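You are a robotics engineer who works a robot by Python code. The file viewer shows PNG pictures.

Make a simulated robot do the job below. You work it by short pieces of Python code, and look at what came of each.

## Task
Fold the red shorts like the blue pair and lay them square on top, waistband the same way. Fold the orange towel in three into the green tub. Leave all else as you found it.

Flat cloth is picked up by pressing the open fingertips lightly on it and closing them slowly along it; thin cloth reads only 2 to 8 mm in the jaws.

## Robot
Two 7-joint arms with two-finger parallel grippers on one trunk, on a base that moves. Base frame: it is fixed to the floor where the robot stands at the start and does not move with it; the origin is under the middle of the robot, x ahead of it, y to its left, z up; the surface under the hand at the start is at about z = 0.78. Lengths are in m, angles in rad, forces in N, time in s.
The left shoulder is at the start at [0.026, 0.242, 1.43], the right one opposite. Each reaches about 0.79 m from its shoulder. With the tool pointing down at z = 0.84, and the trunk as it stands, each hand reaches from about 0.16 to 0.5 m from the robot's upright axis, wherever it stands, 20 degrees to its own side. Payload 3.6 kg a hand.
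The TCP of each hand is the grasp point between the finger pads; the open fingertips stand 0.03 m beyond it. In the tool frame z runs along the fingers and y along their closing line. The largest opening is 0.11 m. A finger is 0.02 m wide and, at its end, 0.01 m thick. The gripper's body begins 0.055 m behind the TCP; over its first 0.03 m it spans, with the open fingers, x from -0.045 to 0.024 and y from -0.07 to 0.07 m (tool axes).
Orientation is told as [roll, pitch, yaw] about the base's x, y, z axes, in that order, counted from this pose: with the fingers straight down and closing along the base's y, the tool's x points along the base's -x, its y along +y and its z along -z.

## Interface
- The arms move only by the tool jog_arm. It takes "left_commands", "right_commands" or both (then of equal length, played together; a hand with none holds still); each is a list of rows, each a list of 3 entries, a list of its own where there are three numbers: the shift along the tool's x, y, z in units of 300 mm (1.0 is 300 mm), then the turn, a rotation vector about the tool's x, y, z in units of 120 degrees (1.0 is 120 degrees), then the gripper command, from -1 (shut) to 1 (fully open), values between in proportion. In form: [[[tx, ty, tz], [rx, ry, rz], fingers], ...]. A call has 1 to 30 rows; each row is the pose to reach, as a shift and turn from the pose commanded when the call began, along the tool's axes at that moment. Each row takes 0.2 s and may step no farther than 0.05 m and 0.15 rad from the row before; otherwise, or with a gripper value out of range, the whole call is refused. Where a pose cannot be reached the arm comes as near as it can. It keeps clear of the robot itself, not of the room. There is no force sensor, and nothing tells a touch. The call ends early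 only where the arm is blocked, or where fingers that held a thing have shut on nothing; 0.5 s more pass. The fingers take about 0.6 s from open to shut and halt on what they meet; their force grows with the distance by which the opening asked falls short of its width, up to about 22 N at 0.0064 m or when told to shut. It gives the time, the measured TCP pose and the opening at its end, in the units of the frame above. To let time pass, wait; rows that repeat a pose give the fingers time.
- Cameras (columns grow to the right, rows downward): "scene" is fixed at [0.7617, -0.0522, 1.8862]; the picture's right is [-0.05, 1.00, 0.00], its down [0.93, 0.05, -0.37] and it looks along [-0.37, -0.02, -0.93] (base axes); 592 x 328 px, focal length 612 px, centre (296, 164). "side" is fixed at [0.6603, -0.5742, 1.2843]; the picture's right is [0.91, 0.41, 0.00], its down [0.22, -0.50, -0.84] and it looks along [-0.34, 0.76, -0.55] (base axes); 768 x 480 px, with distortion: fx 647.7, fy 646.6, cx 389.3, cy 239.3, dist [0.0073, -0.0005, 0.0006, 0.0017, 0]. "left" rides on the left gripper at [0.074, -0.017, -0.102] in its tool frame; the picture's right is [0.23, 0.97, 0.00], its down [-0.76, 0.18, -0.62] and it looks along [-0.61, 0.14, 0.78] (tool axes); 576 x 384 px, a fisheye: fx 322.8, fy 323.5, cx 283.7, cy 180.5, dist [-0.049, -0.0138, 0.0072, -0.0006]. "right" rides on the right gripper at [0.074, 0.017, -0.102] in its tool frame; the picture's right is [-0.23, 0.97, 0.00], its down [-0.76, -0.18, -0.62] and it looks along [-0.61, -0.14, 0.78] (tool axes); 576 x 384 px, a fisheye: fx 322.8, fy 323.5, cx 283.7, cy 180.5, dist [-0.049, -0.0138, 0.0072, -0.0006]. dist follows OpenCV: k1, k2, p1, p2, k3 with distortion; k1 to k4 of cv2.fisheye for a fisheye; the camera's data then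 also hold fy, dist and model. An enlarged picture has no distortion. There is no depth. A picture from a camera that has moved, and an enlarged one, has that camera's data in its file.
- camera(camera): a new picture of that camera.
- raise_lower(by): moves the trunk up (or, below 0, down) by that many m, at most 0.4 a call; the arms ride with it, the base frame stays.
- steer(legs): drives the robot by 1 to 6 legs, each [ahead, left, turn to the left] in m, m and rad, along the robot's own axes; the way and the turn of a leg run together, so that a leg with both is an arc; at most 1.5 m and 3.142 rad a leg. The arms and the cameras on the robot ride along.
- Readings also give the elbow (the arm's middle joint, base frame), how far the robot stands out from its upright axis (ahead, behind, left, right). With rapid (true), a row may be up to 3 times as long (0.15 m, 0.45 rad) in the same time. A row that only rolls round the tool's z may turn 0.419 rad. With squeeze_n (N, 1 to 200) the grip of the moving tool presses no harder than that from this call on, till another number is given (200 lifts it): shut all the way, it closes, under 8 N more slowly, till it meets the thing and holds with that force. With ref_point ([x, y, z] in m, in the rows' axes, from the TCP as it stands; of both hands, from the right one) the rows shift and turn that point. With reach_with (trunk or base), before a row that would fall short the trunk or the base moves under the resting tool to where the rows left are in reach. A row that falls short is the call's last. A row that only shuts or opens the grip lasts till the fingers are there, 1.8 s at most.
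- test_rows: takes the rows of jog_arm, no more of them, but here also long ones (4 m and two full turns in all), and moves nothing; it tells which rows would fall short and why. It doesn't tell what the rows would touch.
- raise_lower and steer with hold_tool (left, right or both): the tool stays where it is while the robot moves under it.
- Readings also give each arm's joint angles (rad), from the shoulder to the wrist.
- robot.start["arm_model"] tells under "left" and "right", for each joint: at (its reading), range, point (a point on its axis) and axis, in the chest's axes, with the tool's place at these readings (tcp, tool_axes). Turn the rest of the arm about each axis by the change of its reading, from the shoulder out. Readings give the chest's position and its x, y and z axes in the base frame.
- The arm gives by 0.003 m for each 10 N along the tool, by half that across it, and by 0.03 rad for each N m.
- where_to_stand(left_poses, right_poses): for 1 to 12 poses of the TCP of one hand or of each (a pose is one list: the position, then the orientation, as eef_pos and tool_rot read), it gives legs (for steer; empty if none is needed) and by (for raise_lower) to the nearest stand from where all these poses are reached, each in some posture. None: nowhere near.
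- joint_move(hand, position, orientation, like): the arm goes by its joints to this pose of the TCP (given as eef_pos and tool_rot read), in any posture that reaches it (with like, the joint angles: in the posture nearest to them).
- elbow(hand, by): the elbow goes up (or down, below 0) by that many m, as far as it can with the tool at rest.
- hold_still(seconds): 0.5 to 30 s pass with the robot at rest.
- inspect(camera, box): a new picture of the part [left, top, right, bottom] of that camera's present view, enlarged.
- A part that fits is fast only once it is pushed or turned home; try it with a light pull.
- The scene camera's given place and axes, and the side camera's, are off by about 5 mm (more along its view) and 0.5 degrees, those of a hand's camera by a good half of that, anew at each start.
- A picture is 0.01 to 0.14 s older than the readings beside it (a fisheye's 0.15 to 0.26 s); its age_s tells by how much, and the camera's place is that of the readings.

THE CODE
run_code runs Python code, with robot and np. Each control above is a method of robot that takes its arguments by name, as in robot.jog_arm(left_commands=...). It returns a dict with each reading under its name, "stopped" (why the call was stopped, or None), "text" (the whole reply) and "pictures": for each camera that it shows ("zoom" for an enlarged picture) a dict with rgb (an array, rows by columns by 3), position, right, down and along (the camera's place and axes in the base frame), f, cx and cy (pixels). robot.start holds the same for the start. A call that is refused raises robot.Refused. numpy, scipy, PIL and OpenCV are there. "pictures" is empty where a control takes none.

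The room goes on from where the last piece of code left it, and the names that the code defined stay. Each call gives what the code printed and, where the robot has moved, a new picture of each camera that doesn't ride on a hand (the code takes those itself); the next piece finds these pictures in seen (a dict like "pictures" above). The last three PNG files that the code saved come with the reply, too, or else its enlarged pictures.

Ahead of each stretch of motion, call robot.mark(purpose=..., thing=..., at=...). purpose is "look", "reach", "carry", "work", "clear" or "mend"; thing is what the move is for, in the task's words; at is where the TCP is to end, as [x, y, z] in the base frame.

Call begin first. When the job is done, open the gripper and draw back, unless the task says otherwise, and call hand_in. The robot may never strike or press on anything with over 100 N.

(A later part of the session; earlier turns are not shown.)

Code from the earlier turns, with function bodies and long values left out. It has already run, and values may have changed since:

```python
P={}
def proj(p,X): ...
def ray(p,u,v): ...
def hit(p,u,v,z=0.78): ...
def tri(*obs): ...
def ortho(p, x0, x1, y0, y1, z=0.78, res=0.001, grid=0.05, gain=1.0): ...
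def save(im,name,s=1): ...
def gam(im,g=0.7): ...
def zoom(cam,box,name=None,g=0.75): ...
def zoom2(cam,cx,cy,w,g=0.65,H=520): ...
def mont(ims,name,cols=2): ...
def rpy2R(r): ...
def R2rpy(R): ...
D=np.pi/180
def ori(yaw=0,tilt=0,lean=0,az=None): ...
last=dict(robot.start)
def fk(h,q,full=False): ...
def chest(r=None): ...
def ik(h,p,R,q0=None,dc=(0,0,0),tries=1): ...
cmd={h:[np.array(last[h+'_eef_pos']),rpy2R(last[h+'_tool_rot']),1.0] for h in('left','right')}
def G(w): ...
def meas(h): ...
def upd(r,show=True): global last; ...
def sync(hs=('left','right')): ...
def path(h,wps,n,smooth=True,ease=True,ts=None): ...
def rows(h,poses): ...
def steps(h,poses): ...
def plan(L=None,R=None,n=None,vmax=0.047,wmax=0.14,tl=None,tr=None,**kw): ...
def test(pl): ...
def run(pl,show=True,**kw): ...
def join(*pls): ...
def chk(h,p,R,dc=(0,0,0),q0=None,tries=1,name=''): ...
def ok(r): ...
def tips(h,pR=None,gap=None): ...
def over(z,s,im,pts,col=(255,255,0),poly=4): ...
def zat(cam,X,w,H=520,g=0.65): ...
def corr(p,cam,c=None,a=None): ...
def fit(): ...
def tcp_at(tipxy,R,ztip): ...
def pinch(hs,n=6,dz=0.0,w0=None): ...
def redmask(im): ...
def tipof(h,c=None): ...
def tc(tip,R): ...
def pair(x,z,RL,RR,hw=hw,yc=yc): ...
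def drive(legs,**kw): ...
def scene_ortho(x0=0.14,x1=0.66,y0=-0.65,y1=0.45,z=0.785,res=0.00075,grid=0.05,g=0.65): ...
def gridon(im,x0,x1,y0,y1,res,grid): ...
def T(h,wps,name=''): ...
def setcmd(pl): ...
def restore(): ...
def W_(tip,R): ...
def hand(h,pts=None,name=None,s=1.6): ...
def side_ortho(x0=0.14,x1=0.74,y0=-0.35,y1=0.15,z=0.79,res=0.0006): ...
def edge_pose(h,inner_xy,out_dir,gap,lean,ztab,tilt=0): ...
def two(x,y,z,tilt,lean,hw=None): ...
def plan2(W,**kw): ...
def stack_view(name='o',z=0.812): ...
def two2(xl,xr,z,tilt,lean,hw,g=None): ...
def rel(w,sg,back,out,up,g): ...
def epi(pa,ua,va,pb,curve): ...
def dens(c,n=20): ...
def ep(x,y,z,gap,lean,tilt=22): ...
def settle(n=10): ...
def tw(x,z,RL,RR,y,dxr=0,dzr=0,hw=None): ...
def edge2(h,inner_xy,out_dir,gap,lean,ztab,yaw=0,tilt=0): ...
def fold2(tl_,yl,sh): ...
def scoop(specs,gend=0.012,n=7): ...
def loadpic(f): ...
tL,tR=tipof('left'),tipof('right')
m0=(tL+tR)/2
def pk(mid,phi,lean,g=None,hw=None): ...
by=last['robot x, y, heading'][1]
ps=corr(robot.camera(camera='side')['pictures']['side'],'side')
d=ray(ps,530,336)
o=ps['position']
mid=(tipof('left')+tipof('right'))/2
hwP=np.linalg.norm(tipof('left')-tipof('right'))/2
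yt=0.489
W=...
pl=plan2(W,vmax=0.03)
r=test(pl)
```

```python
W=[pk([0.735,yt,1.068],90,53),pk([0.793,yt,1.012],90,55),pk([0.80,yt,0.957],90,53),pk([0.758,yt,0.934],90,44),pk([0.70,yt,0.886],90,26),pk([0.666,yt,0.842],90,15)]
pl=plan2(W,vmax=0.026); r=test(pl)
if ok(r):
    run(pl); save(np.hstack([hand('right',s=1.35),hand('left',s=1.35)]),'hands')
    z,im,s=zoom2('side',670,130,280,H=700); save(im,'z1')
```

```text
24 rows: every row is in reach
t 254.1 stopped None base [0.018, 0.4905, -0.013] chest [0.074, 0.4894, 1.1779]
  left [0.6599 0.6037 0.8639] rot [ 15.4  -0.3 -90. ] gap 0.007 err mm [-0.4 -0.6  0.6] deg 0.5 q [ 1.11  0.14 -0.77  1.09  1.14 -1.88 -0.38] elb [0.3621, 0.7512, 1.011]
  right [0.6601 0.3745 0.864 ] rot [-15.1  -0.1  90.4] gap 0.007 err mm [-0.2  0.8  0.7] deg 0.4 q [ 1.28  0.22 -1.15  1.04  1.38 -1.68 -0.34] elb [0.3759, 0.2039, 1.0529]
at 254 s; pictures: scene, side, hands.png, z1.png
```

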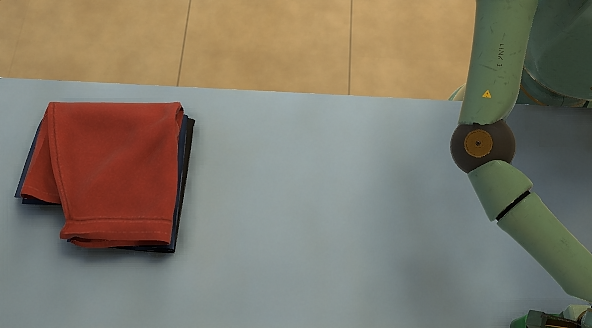

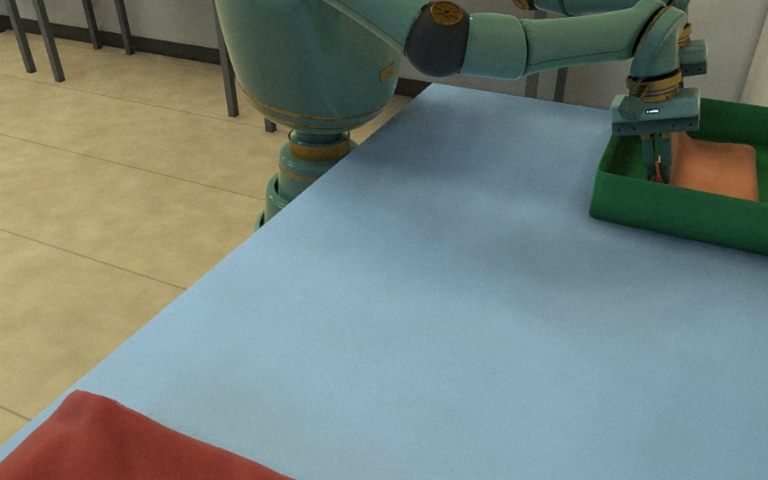

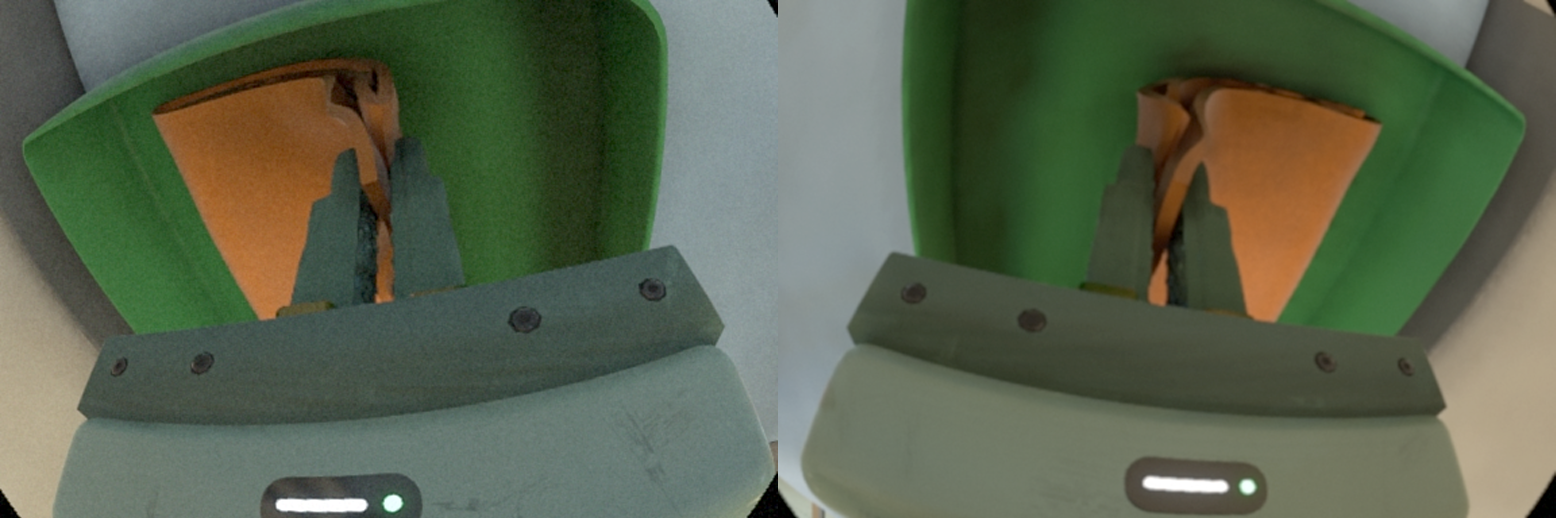

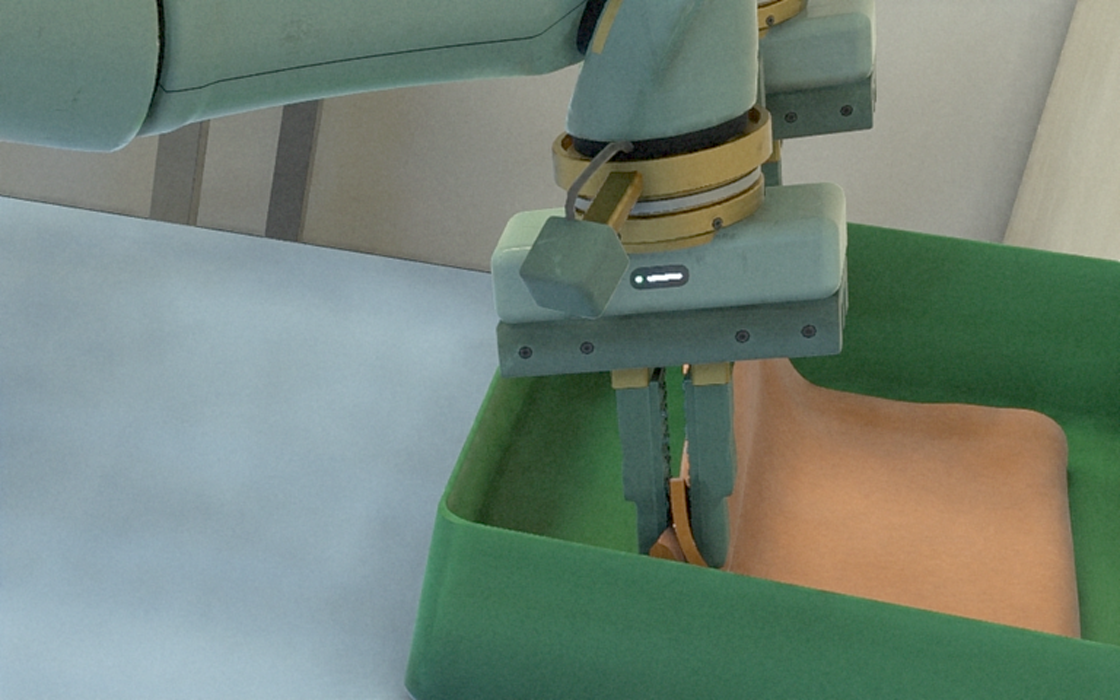

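```python
pr,pl_=corr(P['right'],'right'),corr(P['left'],'left')
print('far fold right end',hit(pr,155/1.35,113/1.35,0.797),'left end',hit(pl_,(1378-778)/1.35,122/1.35,0.797))
print('rim far right',hit(pr,27/1.35,150/1.35,0.857),'near right',hit(pr,655/1.35,15/1.35,0.857),'far left',hit(pl_,(1520-778)/1.35,125/1.35,0.857))
sync()
a=pk([0.650,yt,0.814],90,10)
pl1=plan2([pk([0.655,yt,0.828],90,12),a],n=4); sv={h:list(v) for h,v in cmd.items()}; setcmd(pl1)
W=[pk([0.648,yt,0.814],90,10,G(0.034)),pk([0.643,yt,0.838],90,8,G(0.04)),pk([0.638,yt,0.90],90,12,G(0.05)),pk([0.60,yt,0.98],90,20,G(0.08),hw=0.135)]
pl2=plan2(W,ts=[3,6,9,12],n=12,ease=False); restore(); r=test(join(pl1,pl2))
```

```text
far fold right end [0.8055 0.3396 0.797 ] left end [0.8019 0.6307 0.797 ]
rim far right [0.8546 0.316  0.857 ] near right [0.5853 0.3154 0.857 ] far left [0.847  0.6763 0.857 ]
16 rows: every row is in reach
at 254 s; pictures: scene, side
```

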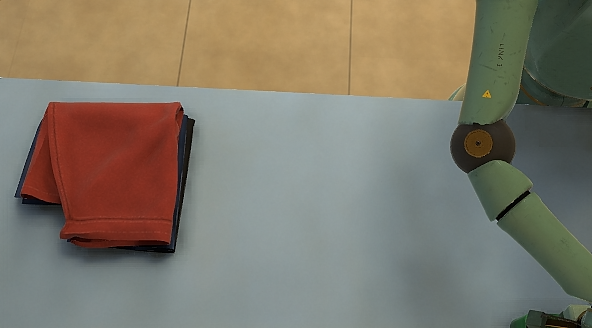

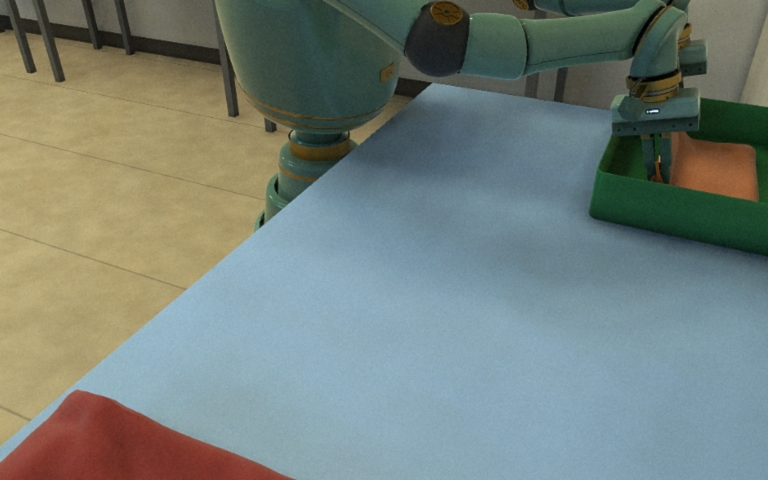

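```python
print(cmd)
print(tipof('left'), tipof('right'))
robot.mark(purpose='carry',thing='orange towel into the green tub',at=[0.65,0.604,0.845])
r=run(pl1)
print(r['stopped'] if isinstance(r,dict) else r)
print(tipof('left'), tipof('right'))
zoom2('side',670,130,280,H=700)
```

```text
{'left': [array([0.6599, 0.6037, 0.8639]), array([[ 0.0002,  0.964 ,  0.2658],
       [ 1.    ,  0.0011, -0.0049],
       [-0.005 ,  0.2658, -0.964 ]]), -1.0], 'right': [array([0.6601, 0.3745, 0.864 ]), array([[ 0.0062, -0.9656,  0.26  ],
       [-1.    , -0.0055,  0.0035],
       [-0.002 , -0.26  , -0.9656]]), -1.0]}
[0.6657 0.6036 0.8427] [0.6658 0.3746 0.8428]
t 255.6 stopped None base [0.018, 0.4905, -0.013] chest [0.0738, 0.4893, 1.1779]
  left [0.6459 0.6038 0.8351] rot [  9.8   0.1 -89.9] gap 0.007 err mm [-0.3 -0.5 -0.6] deg 0.2 q [ 1.09  0.11 -0.77  1.    1.17 -1.89 -0.4 ] elb [0.3601, 0.742, 1.0081]
  right [0.6467 0.3739 0.8363] rot [-10.2  -0.1  90.1] gap 0.007 err mm [0.5 0.2 0.6] deg 0.2 q [ 1.25  0.19 -1.15  0.98  1.42 -1.7  -0.36] elb [0.3731, 0.2119, 1.044]
None
[0.65   0.6043 0.814 ] [0.65   0.3737 0.814 ]
at 256 s; pictures: scene, side, 545_zoom.png
```

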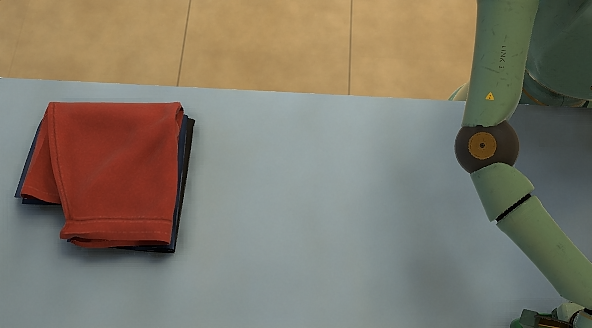

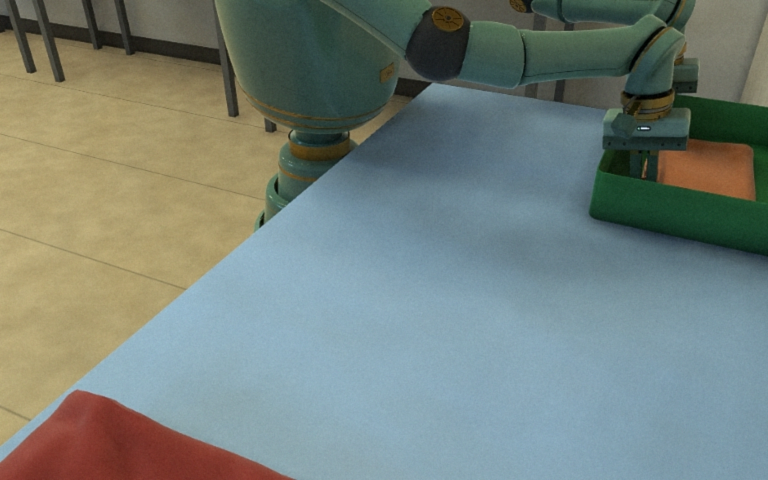

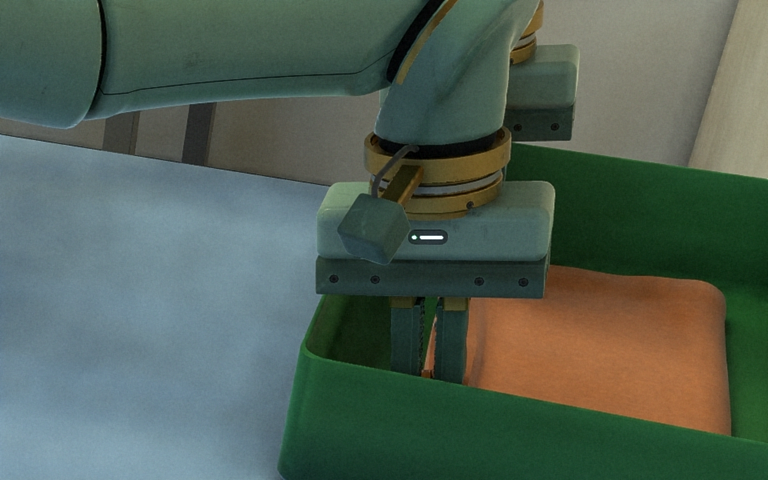

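```python
a=hand('right'); b=hand('left')
print(type(pl2), len(pl2))
for k in (pl2.items() if isinstance(pl2,dict) else enumerate(pl2)):
    print(k[0], len(k[1]) if k[1] is not None else None)
```

```text
<class 'dict'> 2
left 12
right 12
at 256 s; pictures: none, as the robot has not moved
```

```python
import inspect as _i
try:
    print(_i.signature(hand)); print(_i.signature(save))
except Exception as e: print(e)
from PIL import Image
pr=robot.camera(camera='right')['pictures']['right']; plf=robot.camera(camera='left')['pictures']['left']
im=np.concatenate([plf['rgb'],pr['rgb']],1)
im=(255*(im/255.)**0.7).astype(np.uint8)
Image.fromarray(im).resize((1536,512),Image.LANCZOS).save('hands_a.png')
for h in ('left','right'):
    for row in pl2[h]: print(h, np.round(row[0],3), round(row[2],2))
```

```text
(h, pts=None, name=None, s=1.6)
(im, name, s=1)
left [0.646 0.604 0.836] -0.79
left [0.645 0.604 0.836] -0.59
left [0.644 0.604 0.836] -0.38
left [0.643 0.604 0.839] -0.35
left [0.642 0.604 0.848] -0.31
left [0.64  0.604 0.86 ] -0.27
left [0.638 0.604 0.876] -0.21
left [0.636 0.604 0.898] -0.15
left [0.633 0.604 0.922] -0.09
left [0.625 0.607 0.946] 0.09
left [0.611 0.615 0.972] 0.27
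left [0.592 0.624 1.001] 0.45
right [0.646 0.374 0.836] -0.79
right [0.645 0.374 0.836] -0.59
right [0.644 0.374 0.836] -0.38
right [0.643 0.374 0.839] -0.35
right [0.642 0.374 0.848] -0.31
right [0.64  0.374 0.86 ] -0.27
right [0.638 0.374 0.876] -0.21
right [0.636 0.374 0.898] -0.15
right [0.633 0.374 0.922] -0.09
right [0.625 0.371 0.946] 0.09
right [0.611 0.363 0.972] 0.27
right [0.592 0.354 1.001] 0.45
at 256 s; pictures: hands_a.png
```

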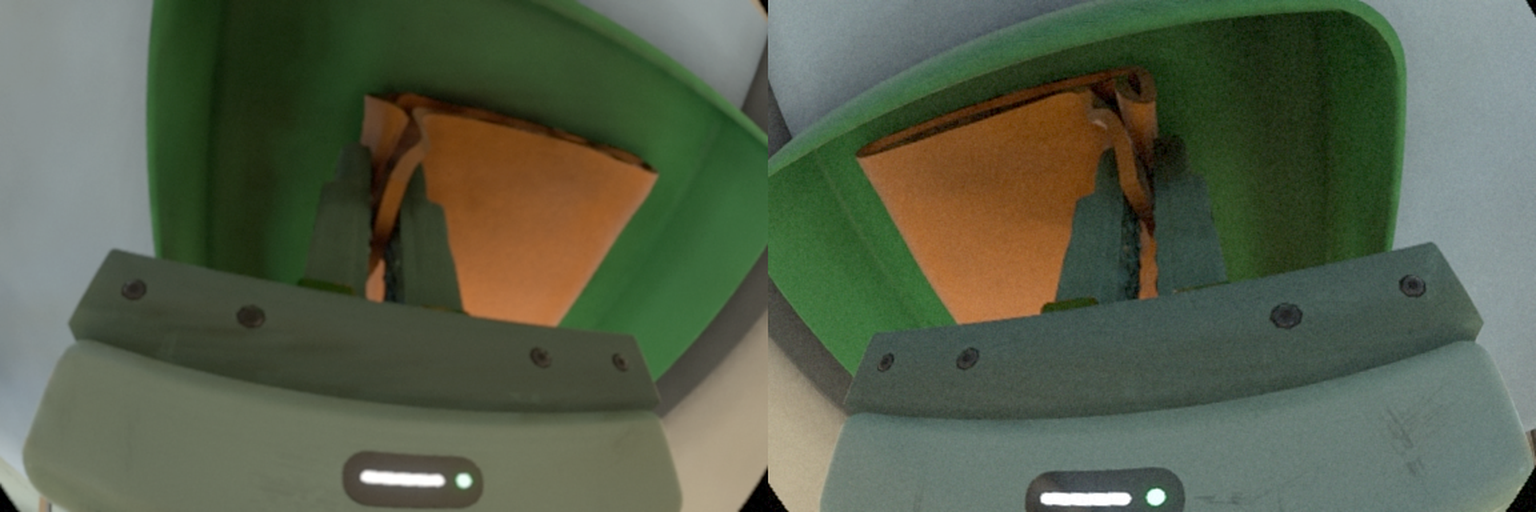

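```python
robot.mark(purpose='clear',thing='orange towel in the green tub',at=[0.592,0.624,1.0])
r=run(pl2)
pr=robot.camera(camera='right')['pictures']['right']; plf=robot.camera(camera='left')['pictures']['left']
im=np.concatenate([plf['rgb'],pr['rgb']],1)
im=(255*(im/255.)**0.7).astype(np.uint8)
Image.fromarray(im).resize((1536,512),Image.LANCZOS).save('hands_b.png')
zoom2('side',670,150,220,H=700)
```

```text
t 264.3 stopped None base [0.018, 0.4905, -0.013] chest [0.0737, 0.4895, 1.1787]
  left [0.5932 0.6246 1.    ] rot [ 19.6   0.3 -90.1] gap 0.0798 err mm [ 0.7  0.6 -0.7] deg 0.5 q [ 1.2   0.36 -0.8   1.67  1.7  -2.45  0.22] elb [0.3649, 0.8188, 1.043]
  right [0.593  0.3549 1.0006] rot [-20.    0.1  89.6] gap 0.08 err mm [ 0.5  0.9 -0.1] deg 0.4 q [ 1.44  0.48 -1.15  1.65  1.72 -2.08  0.15] elb [0.3703, 0.125, 1.1041]
at 264 s; pictures: scene, side, hands_b.png
```

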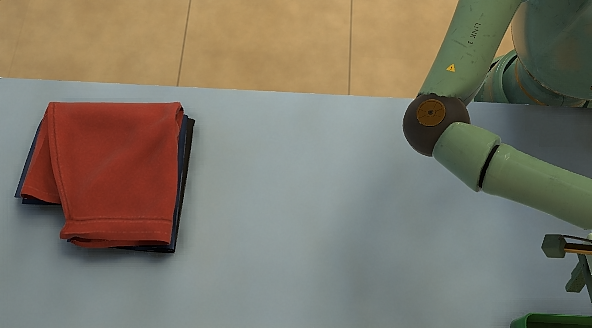

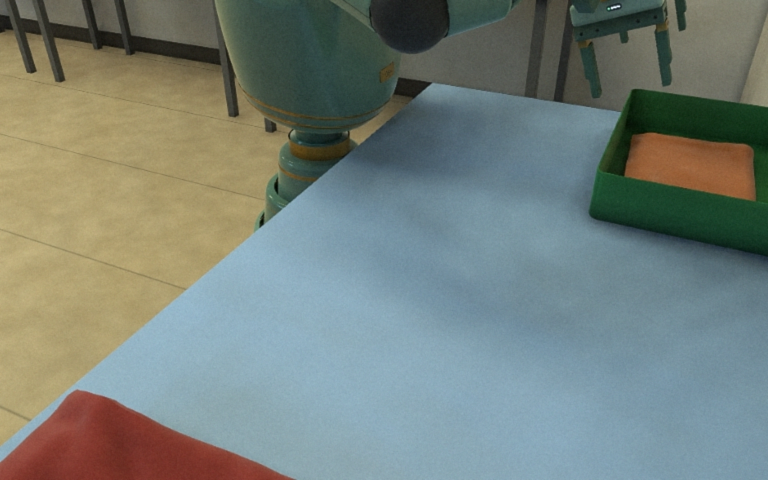

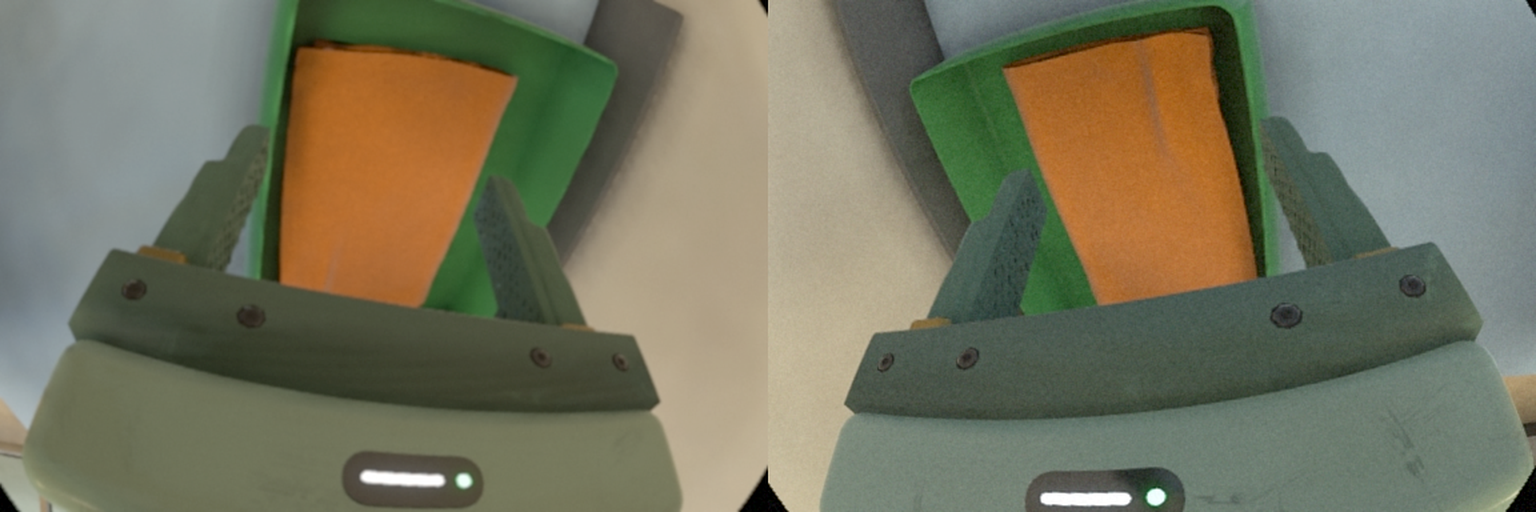

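```python
def G7(a): return (255*(a/255.)**0.7).astype(np.uint8)
z1=robot.inspect(camera='side',box=[570,70,768,260])['pictures']['zoom']
z2=robot.inspect(camera='left',box=[170,0,470,250])['pictures']['zoom']
z3=robot.inspect(camera='right',box=[95,0,395,250])['pictures']['zoom']
z4=robot.inspect(camera='scene',box=[0,80,230,270])['pictures']['zoom']
def rs(a,H): 
    return np.array(Image.fromarray(a).resize((int(a.shape[1]*H/a.shape[0]),H),Image.LANCZOS))
Image.fromarray(np.concatenate([rs(G7(z2['rgb']),620),rs(G7(z3['rgb']),620)],1)).save('fin_hands.png')
Image.fromarray(np.concatenate([rs(G7(z1['rgb']),620),rs(G7(z4['rgb']),620)],1)).save('fin_fixed.png')
print([z['rgb'].shape for z in (z1,z2,z3,z4)])
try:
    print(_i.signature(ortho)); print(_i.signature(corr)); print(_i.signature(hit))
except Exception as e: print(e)
```

```text
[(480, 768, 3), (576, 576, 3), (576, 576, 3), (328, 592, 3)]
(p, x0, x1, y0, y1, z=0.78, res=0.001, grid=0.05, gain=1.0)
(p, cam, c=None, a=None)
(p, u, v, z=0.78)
at 264 s; pictures: fin_hands.png
```

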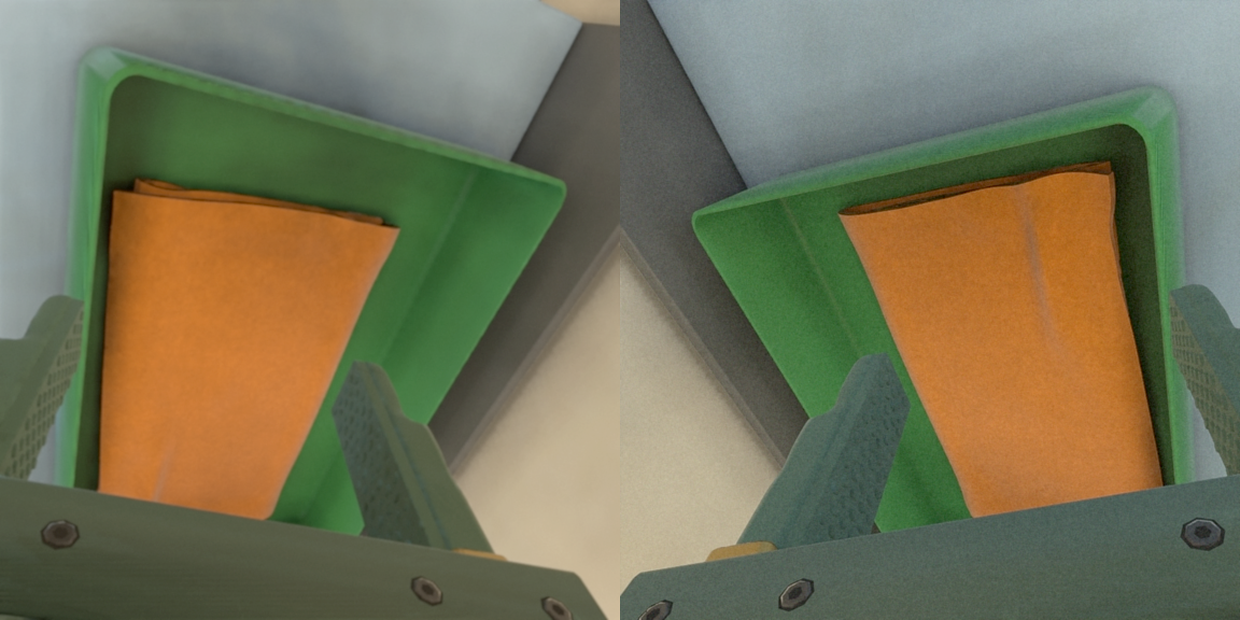

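```python
a=np.concatenate([rs(G7(z1['rgb']),420),rs(G7(z4['rgb']),420)],1)
Image.fromarray(a).save('fin_fixed2.png')
# towel corners
def px(z,u,v): return u*576/620, v*576/620
for nm,z,cam,pts in (('L',z2,'left',[(113,191),(399,228)]),('R',z3,'right',[(839-620,214),(1112-620,173)])):
    try: p=corr(z,cam)
    except Exception as e: p=z; print('nocorr',e)
    for u,v in pts:
        print(nm, np.round(hit(p,*px(z,u,v),z=0.80),3))
for nm,z,cam,pts in (('L tub',z2,'left',[(88,50),(566,182)]),('R tub',z3,'right',[(692-620,214),(1170-620,92)])):
    try: p=corr(z,cam)
    except Exception as e: p=z
    for u,v in pts:
        print(nm, np.round(hit(p,*px(z,u,v),z=0.857),3))
```

```text
L [0.606 0.625 0.8  ]
L [0.801 0.629 0.8  ]
R [0.807 0.338 0.8  ]
R [0.619 0.343 0.8  ]
L tub [0.58  0.686 0.857]
L tub [0.854 0.682 0.857]
R tub [0.865 0.311 0.857]
R tub [0.578 0.306 0.857]
at 264 s; pictures: fin_fixed2.png
```

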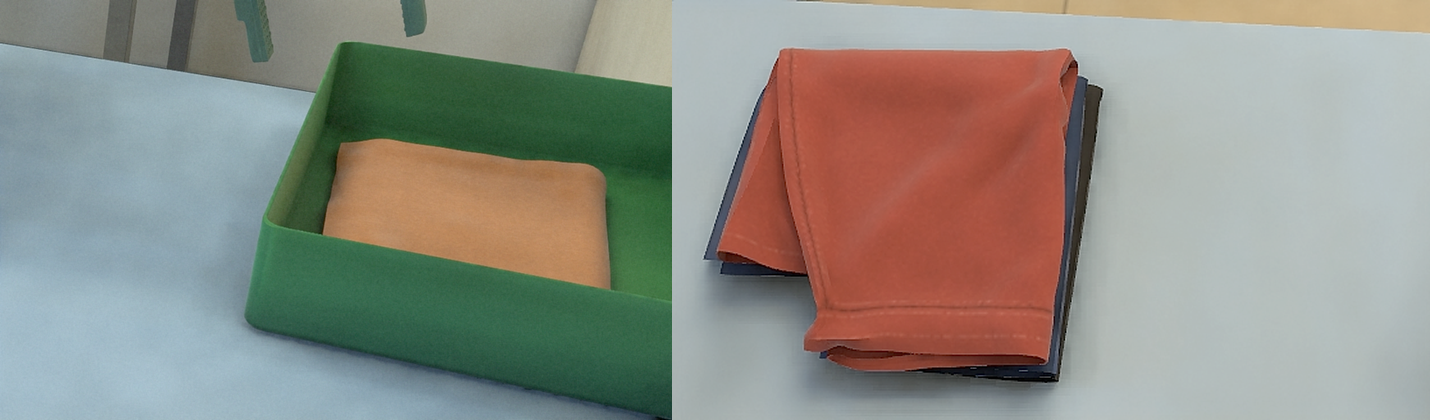

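Request:
hand_in()

```text
Handed in.
```

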